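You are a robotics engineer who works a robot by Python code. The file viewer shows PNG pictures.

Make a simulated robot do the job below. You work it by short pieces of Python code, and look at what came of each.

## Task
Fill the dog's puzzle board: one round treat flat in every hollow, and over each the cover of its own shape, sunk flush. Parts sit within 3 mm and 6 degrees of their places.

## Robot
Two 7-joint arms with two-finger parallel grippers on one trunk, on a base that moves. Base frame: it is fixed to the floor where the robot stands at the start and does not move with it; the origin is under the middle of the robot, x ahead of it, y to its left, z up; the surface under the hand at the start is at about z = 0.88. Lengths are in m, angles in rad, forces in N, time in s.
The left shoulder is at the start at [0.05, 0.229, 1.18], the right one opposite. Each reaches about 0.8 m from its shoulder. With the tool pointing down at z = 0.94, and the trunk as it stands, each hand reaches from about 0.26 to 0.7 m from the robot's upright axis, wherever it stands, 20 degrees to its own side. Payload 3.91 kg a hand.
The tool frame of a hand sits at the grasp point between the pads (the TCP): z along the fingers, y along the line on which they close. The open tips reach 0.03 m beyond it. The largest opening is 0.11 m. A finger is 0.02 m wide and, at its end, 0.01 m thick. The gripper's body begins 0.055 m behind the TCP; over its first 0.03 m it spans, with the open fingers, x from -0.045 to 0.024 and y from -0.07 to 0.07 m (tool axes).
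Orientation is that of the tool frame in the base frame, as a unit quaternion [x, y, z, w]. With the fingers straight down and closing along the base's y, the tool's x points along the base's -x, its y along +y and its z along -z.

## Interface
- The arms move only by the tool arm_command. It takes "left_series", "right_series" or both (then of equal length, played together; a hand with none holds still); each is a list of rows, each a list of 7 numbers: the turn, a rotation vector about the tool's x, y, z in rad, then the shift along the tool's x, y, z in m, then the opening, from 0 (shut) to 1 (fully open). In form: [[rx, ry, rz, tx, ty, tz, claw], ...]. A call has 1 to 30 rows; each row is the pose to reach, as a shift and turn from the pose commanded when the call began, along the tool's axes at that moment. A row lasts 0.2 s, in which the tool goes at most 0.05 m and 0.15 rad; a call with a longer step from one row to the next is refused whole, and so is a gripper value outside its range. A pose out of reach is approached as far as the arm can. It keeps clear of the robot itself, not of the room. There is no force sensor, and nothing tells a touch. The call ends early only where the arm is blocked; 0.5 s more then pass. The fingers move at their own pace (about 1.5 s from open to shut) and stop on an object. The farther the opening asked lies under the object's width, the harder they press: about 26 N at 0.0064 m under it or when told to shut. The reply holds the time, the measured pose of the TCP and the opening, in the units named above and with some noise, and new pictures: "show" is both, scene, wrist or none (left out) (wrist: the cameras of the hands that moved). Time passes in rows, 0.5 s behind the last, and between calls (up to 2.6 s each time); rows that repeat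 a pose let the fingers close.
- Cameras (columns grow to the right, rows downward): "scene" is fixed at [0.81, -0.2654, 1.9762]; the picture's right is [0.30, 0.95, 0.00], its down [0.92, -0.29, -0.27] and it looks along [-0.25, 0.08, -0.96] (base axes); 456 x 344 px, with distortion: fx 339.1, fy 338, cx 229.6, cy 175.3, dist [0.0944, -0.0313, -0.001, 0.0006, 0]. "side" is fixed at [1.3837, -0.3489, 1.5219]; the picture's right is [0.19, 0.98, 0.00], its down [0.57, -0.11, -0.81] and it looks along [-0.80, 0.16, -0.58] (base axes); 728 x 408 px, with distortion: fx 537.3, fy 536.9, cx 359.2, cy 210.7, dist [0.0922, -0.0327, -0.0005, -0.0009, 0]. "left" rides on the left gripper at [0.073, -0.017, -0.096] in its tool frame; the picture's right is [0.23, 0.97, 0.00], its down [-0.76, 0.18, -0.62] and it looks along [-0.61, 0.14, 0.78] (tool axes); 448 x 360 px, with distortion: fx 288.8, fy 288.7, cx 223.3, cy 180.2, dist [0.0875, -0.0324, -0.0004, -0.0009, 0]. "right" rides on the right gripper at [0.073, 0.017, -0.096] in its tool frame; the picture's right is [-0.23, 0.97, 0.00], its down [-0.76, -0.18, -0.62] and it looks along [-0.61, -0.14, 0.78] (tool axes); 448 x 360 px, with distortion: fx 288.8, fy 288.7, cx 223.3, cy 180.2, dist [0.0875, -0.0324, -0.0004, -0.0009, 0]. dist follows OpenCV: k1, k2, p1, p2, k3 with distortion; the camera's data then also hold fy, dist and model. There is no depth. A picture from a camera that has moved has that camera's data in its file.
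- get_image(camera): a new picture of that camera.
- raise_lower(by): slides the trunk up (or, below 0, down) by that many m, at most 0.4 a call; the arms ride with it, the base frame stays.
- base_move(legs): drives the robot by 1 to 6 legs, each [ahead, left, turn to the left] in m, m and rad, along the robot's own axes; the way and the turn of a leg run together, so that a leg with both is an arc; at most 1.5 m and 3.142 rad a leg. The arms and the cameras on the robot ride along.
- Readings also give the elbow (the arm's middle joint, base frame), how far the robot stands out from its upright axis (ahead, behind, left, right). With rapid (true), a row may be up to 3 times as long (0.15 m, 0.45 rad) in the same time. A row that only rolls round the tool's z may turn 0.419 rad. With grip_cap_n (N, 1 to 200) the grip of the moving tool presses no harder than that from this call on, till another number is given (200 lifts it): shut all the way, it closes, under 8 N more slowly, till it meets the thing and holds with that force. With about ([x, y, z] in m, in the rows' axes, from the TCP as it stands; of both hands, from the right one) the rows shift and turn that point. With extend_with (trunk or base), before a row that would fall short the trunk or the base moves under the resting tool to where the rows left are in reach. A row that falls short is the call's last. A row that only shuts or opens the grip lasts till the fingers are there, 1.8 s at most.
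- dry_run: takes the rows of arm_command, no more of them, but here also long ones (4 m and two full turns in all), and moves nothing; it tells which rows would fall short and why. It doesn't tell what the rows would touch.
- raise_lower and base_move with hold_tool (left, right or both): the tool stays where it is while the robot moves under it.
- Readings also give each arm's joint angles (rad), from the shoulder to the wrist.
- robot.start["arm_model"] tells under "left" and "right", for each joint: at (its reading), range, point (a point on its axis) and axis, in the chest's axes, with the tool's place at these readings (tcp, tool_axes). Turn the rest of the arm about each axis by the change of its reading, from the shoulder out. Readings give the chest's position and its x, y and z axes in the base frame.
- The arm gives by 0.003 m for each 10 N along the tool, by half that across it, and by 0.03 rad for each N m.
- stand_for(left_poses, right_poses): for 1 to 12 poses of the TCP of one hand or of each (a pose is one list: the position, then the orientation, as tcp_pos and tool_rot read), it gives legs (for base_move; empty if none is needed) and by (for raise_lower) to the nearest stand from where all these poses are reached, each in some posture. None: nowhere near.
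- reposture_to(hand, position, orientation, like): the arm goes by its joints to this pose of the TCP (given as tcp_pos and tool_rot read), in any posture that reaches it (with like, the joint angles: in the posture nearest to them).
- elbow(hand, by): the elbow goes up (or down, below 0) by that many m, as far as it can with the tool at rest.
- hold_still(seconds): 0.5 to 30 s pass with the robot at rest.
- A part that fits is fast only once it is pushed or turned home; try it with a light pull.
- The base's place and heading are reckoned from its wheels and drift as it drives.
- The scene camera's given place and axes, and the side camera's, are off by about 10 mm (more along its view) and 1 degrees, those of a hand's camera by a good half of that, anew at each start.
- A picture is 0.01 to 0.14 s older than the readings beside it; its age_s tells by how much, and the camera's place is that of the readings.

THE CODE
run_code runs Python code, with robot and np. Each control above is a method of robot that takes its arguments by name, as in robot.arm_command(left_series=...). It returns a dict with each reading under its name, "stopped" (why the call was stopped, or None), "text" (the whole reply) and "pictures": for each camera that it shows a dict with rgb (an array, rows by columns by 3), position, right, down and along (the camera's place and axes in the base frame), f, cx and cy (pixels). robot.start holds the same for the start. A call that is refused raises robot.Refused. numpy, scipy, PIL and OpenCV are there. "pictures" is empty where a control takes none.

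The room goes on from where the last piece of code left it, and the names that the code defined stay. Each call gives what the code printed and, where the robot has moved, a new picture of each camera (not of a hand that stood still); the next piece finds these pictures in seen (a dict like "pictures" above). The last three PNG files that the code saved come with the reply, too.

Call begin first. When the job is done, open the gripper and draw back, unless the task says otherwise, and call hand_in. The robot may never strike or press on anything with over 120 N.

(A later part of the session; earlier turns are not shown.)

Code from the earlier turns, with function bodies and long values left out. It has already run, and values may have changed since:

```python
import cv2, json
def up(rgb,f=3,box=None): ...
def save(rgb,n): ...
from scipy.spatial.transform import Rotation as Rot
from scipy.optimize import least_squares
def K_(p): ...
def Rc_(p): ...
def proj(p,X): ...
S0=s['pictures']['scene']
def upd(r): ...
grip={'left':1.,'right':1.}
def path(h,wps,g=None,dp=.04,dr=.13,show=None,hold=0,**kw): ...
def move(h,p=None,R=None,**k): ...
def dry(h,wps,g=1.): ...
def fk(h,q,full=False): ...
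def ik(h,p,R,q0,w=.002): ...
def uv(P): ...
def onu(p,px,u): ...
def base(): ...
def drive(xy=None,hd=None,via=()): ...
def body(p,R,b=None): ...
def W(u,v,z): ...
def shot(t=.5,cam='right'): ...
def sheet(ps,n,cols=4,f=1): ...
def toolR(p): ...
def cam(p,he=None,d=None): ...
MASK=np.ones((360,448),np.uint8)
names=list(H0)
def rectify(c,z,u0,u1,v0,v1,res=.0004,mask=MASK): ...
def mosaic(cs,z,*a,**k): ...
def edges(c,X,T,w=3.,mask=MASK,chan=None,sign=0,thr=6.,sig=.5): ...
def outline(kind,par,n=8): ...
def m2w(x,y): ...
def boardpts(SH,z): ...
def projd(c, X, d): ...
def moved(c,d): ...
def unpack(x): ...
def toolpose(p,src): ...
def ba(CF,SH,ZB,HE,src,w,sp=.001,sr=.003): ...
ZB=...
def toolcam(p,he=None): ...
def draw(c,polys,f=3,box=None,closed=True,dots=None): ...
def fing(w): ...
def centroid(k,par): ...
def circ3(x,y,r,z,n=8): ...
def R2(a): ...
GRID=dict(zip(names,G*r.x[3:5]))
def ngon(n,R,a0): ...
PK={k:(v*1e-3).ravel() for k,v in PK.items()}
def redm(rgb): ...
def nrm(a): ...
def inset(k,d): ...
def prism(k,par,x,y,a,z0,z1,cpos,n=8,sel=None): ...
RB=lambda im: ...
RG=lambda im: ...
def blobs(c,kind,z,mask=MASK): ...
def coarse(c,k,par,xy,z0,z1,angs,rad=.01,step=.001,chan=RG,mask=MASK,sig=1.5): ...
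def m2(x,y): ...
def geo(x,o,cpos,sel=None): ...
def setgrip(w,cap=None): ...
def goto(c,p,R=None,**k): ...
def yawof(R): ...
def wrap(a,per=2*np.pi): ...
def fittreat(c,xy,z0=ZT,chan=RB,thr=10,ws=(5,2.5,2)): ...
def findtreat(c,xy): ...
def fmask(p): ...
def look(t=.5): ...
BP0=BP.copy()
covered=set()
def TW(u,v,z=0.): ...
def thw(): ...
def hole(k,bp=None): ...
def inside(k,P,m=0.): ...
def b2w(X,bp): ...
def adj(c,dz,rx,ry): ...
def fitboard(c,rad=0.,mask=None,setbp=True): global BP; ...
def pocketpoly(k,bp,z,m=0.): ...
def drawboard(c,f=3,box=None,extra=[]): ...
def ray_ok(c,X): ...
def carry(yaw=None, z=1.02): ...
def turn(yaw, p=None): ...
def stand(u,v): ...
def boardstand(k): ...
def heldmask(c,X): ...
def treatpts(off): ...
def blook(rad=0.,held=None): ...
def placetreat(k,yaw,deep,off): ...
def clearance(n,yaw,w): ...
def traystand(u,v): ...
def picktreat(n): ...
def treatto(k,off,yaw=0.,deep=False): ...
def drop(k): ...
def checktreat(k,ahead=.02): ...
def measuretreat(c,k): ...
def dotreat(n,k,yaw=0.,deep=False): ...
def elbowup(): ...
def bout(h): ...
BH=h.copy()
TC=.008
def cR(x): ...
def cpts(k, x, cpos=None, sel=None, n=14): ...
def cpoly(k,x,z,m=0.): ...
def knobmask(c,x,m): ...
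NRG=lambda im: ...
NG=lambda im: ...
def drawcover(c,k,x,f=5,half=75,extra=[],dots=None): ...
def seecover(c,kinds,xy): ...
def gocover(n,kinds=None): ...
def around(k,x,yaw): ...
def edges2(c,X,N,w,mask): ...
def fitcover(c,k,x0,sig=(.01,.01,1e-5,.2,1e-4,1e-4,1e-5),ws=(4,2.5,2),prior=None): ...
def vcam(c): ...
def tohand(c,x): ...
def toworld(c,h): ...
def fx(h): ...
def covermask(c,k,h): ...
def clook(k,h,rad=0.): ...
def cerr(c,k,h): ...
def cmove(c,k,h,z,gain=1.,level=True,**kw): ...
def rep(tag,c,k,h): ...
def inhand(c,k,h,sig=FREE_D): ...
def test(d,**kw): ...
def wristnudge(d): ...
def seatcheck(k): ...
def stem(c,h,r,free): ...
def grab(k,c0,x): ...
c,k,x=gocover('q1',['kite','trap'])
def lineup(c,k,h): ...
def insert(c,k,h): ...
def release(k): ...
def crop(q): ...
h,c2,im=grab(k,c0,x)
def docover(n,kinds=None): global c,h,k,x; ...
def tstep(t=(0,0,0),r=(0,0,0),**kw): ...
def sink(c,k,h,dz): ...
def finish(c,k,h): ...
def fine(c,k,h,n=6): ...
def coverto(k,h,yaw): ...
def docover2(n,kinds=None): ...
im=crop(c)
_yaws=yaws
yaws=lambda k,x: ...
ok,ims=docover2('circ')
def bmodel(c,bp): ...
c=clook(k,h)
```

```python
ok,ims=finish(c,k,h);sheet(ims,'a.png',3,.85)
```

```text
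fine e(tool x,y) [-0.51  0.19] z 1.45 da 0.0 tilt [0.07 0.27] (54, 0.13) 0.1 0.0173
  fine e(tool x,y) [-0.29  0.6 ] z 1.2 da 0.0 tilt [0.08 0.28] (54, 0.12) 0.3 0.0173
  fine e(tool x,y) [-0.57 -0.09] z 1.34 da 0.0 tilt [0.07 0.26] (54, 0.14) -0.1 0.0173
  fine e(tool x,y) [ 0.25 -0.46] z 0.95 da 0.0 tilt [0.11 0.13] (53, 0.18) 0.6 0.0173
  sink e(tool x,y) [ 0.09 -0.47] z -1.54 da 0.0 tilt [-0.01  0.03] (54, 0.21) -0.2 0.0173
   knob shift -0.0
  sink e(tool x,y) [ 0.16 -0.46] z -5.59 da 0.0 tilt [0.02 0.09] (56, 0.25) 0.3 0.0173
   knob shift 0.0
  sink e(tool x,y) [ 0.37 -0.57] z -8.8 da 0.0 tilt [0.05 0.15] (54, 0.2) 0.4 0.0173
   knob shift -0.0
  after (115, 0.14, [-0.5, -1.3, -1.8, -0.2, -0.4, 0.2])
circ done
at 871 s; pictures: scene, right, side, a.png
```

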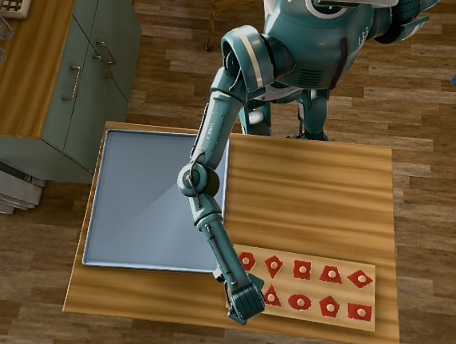

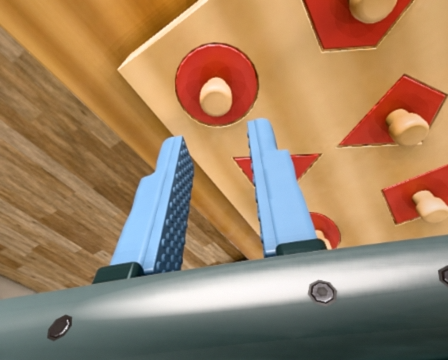

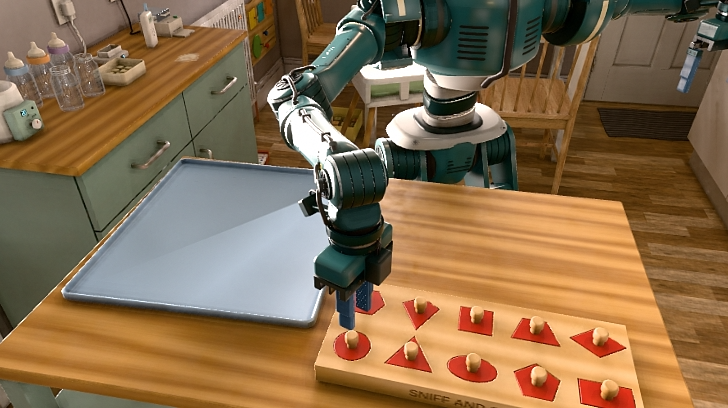

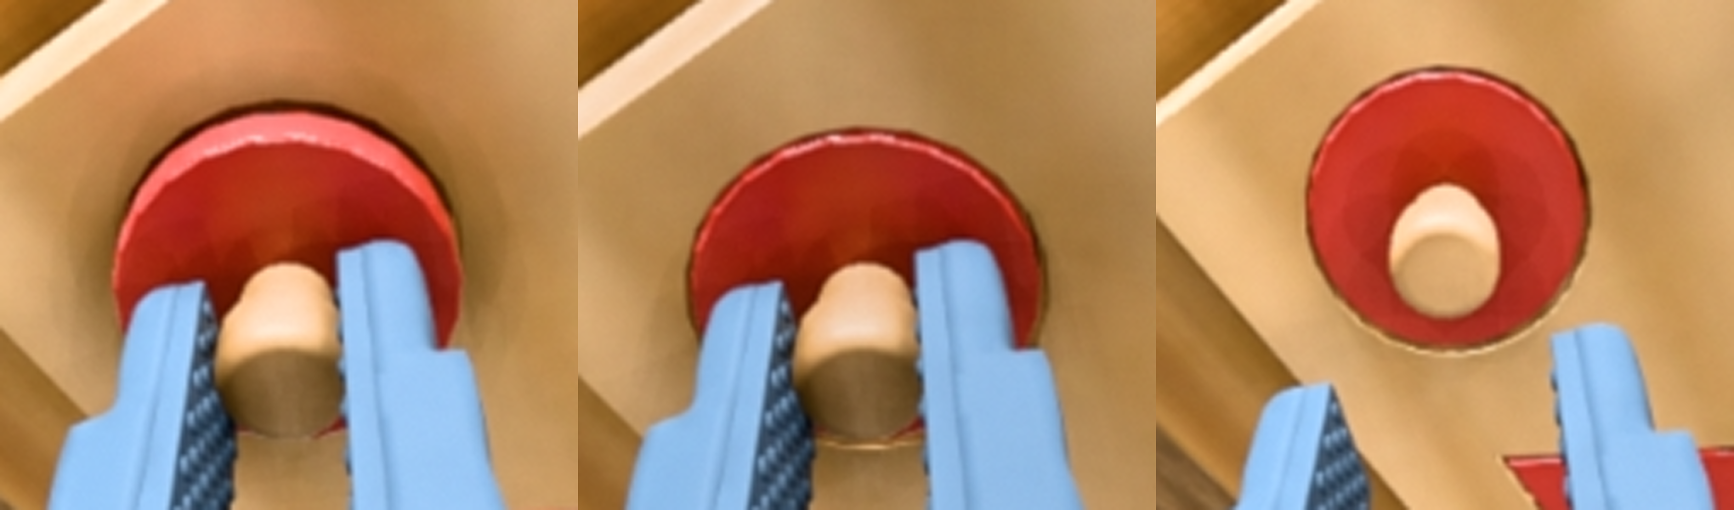

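```python
grip['right']=1.;carry(0.,z=1.05);stand(.19,.44);FV=[]
for u_,v_,z_,yw in[(.83,.28,1.05,0),(.84,.16,1.03,0),(.84,.39,1.03,0),(.87,.42,1.04,-1.2),(.86,.24,1.03,-1.2),(.86,.13,1.04,1.57),(.86,.31,1.03,1.57),(.87,.19,1.04,3.0),(.86,.38,1.04,3.0)]:
    turn(yw,TW(u_,v_,z_));c=fitboard(look(),.015 if not FV else .004);FV.append(c);print(c['fit'])
# cameras into one common board pose
def tob0(c):
    b=c['bp'];Rm=Rot.from_euler('z',BP0[2]-b[2]).as_matrix();R=Rm@Rc_(c);o=dict(c);o.update(position=Rm@(c['position']-np.r_[b[:2],0])+np.r_[BP0[:2],0],right=R[:,0],down=R[:,1],along=R[:,2]);return o
FB=[tob0(c) for c in FV]
save(mosaic(FB,ZB,.76,.98,.04,.52,res=.0003),'a.png')
for k in names:
    x=np.r_[hole(k,BP0),ZB,BP0[2],0,0,.0012];x0=x.copy()
    def top(x):
        P,N=outline(k,inset(k,x[6]),10);Rm=cR(x);return np.c_[P,0*P[:,0]]@Rm.T+x[:3],np.c_[N,0*P[:,0]]@Rm.T
    for w in(3,2):
        X,N=top(x);E=[(c,*edges(c,X,N,w,mask=knobmask(c,np.r_[x[:2],x[2]-TC,x[3:]],MASK),chan=lambda im:im[...,0]-1.3*im[...,1],sign=-1,thr=10)) for c in FB]
        r=least_squares(lambda x:np.r_[np.concatenate([((proj(c,top(x)[0][i])-a)*n).sum(1) for c,i,a,n,g in E if len(i)]),(x[3]-x0[3])*1.],x,loss='cauchy',f_scale=.5,x_scale=[.001,.001,.001,.03,.03,.03,.001]);x=r.x
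    print(k,'offset mm',((x[:2]-x0[:2])*1e3).round(1),'top vs board mm',round((x[2]-ZB)*1e3,1),'turn',round(np.degrees(x[3]-x0[3]),1),'tilt',np.degrees(x[4:6]).round(1),len(r.fun))
```

```text
(209, 0.2, [-0.0, 0.0, 0.0, 0.0, -0.0, -0.0])
(152, 0.21, [0.0, 0.0, 0.0, 0.0, 0.0, 0.0])
(162, 0.09, [-1.1, 1.0, 2.8, 0.4, -0.4, -0.3])
(199, 0.12, [-0.2, -1.7, -2.5, 0.7, -0.3, 0.4])
(181, 0.09, [0.8, 0.5, 0.6, 0.1, 0.7, 0.5])
(207, 0.12, [0.6, -0.1, 1.6, -0.7, -0.3, 0.1])
(201, 0.1, [-0.7, -0.1, -0.5, 0.7, -0.2, -0.2])
(200, 0.16, [0.1, 1.0, 0.1, 0.7, -0.4, -0.9])
(122, 0.14, [-0.1, -0.7, -3.4, 0.5, 0.5, -0.9])
hex offset mm [-0.3  0. ] top vs board mm -0.1 turn -0.2 tilt [0.  1.2] 221
kite offset mm [-0.3 -0.1] top vs board mm -0.1 turn -0.1 tilt [-0.8  0.9] 180
sq offset mm [-0.4  0. ] top vs board mm -0.3 turn 0.2 tilt [-0.1  1.4] 245
trap offset mm [-0.2  0.1] top vs board mm -0.2 turn 0.1 tilt [1.  1.1] 179
rh offset mm [-0.3  0.3] top vs board mm -0.2 turn -0.2 tilt [0.5 1.1] 134
circ offset mm [-0.2 -0.3] top vs board mm -0.3 turn -0.3 tilt [-0.3 -0.2] 154
tri offset mm [-0.1 -0. ] top vs board mm -0.2 turn 0.3 tilt [0.2 0. ] 124
oval offset mm [-0.2  0.2] top vs board mm -0.3 turn 0.5 tilt [0.7 0.4] 271
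pent offset mm [ 0.4 -0.5] top vs board mm -0.7 turn -0.4 tilt [-0.9 -0.5] 197
rect offset mm [-0.7  0. ] top vs board mm 0.6 turn 0.2 tilt [ 0.1 -1.2] 121
at 902 s; pictures: scene, right, left, side, a.png
```

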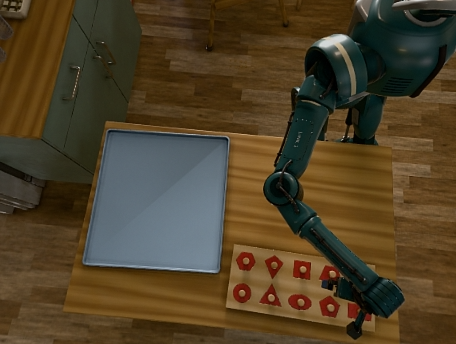

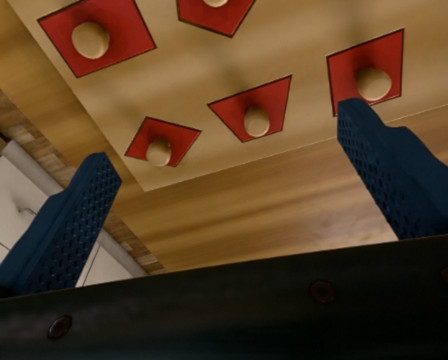

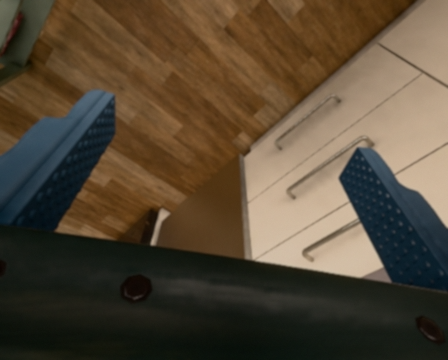

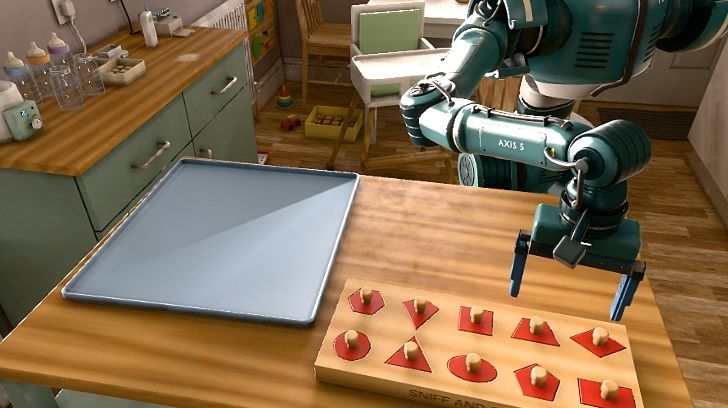

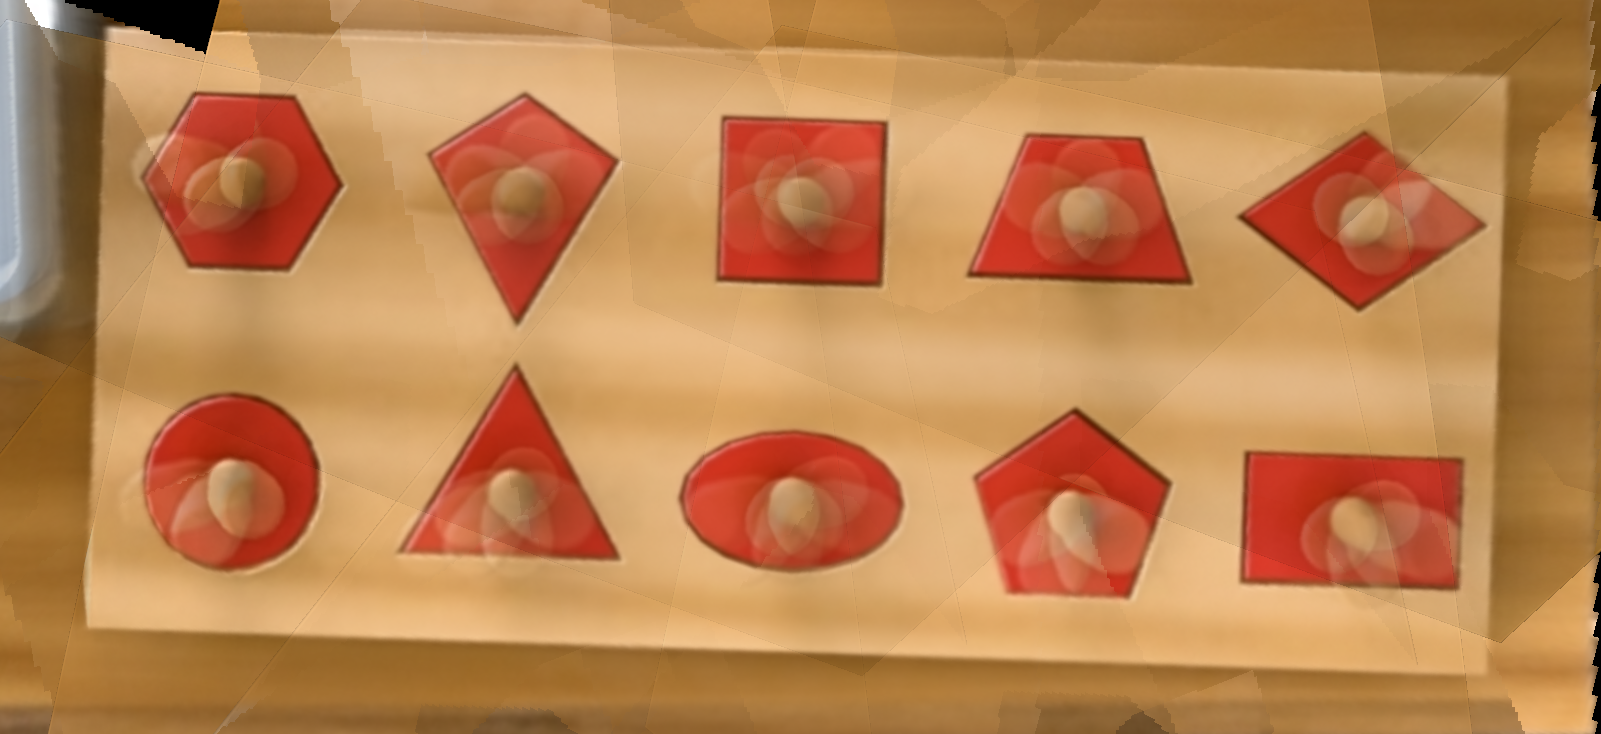

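```python
carry(0.,z=1.08);stand(-.05,.40);r=upd(robot.hold_still(seconds=2));print(r['text'])
D=robot.get_image(camera='side')['pictures']['side'];S=robot.get_image(camera='scene')['pictures']['scene']
save(up(D['rgb'],4,(300,265,660,408)),'a.png')
ga=cv2.cvtColor(nrm(S0['rgb']),cv2.COLOR_RGB2GRAY);gb=cv2.cvtColor(nrm(S['rgb']),cv2.COLOR_RGB2GRAY);save(up(np.dstack([ga,gb,gb]),3),'b.png')
```

```text
time_s: 913.4
left_tcp_pos: [0.3211, 0.8203, 1.0989]
left_tool_rot: [-0.069, 0.998, -0.001, 0.004]
left_width: 0.11
left_joint angles: [2.443, 1.756, -2.014, 2.278, -1.401, 1.976, -2.55]
left_elbow: [0.0636, 0.925, 1.1657]
right_tcp_pos: [0.5943, -0.0026, 1.0808]
right_tool_rot: [0.192, 0.981, 0.0, -0.001]
right_width: 0.1095
right_joint angles: [1.141, 1.264, -0.817, 1.641, 1.463, -1.918, 0.836]
right_elbow: [0.3321, -0.1066, 1.1684]
trunk travel left (down, up): [-0.422, 0.081]
robot x, y, heading: [0.1072, 0.3845, 0.14]
stands out: [0.478, 0.295, 0.601, 0.583]
chest position: [0.1082, 0.3875, 1.2019]
chest axes: [[0.9904, 0.138, 0.0], [-0.138, 0.9904, 0.0], [0.0, 0.0, 1.0]]
at 913 s; pictures: scene, right, left, side, a.png, b.png
```

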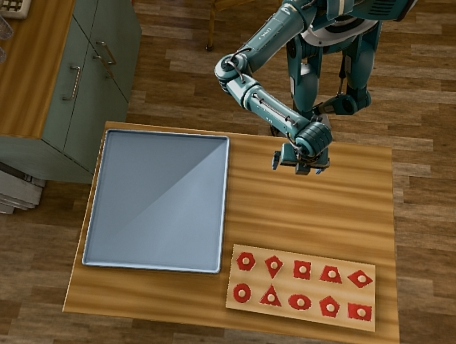

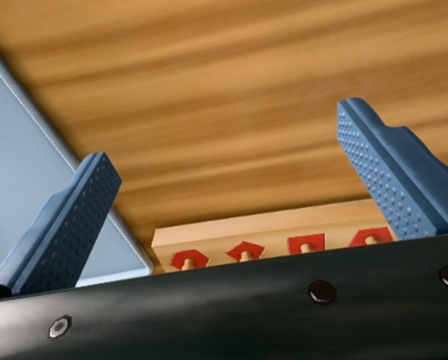

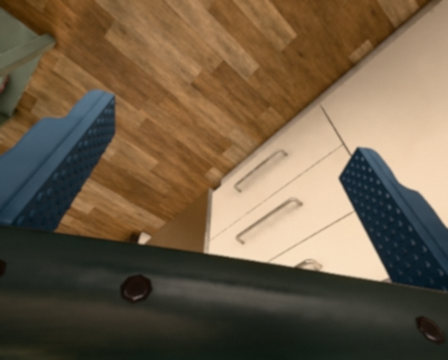

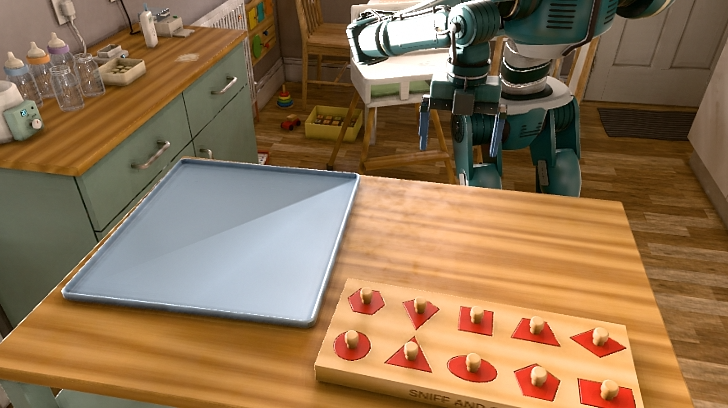

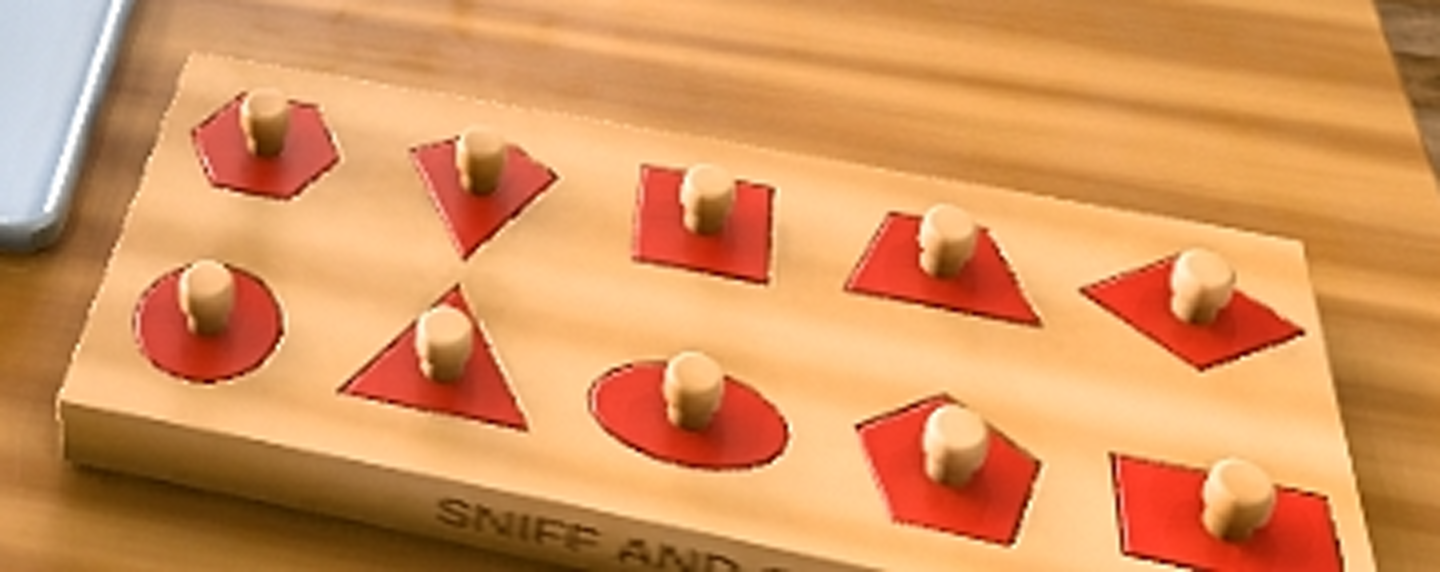

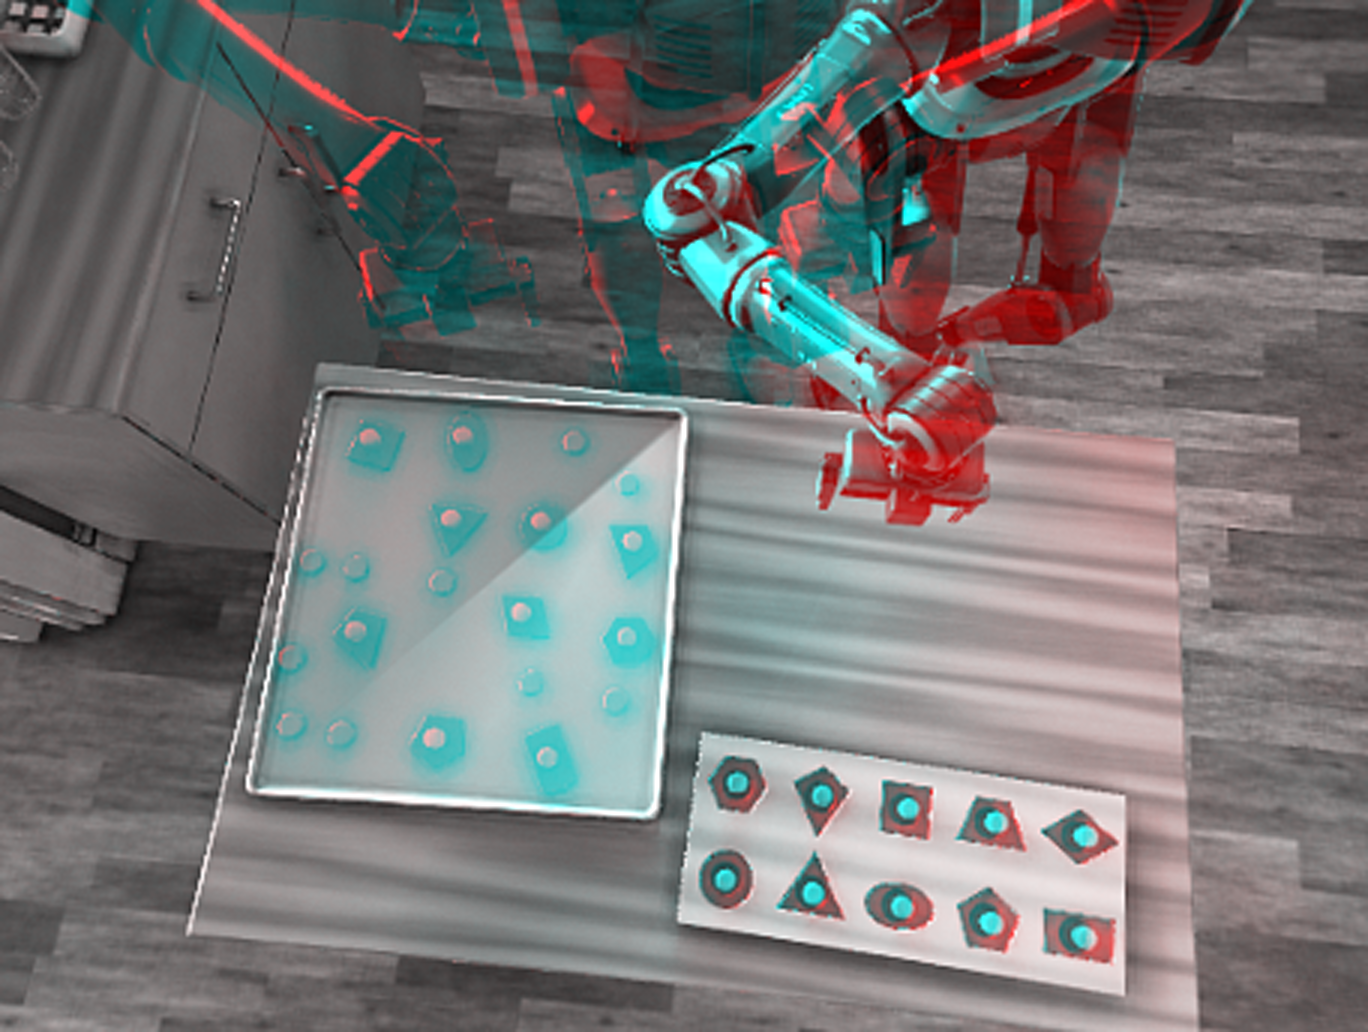

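Request:
hand_in()

```text
Handed in.
```

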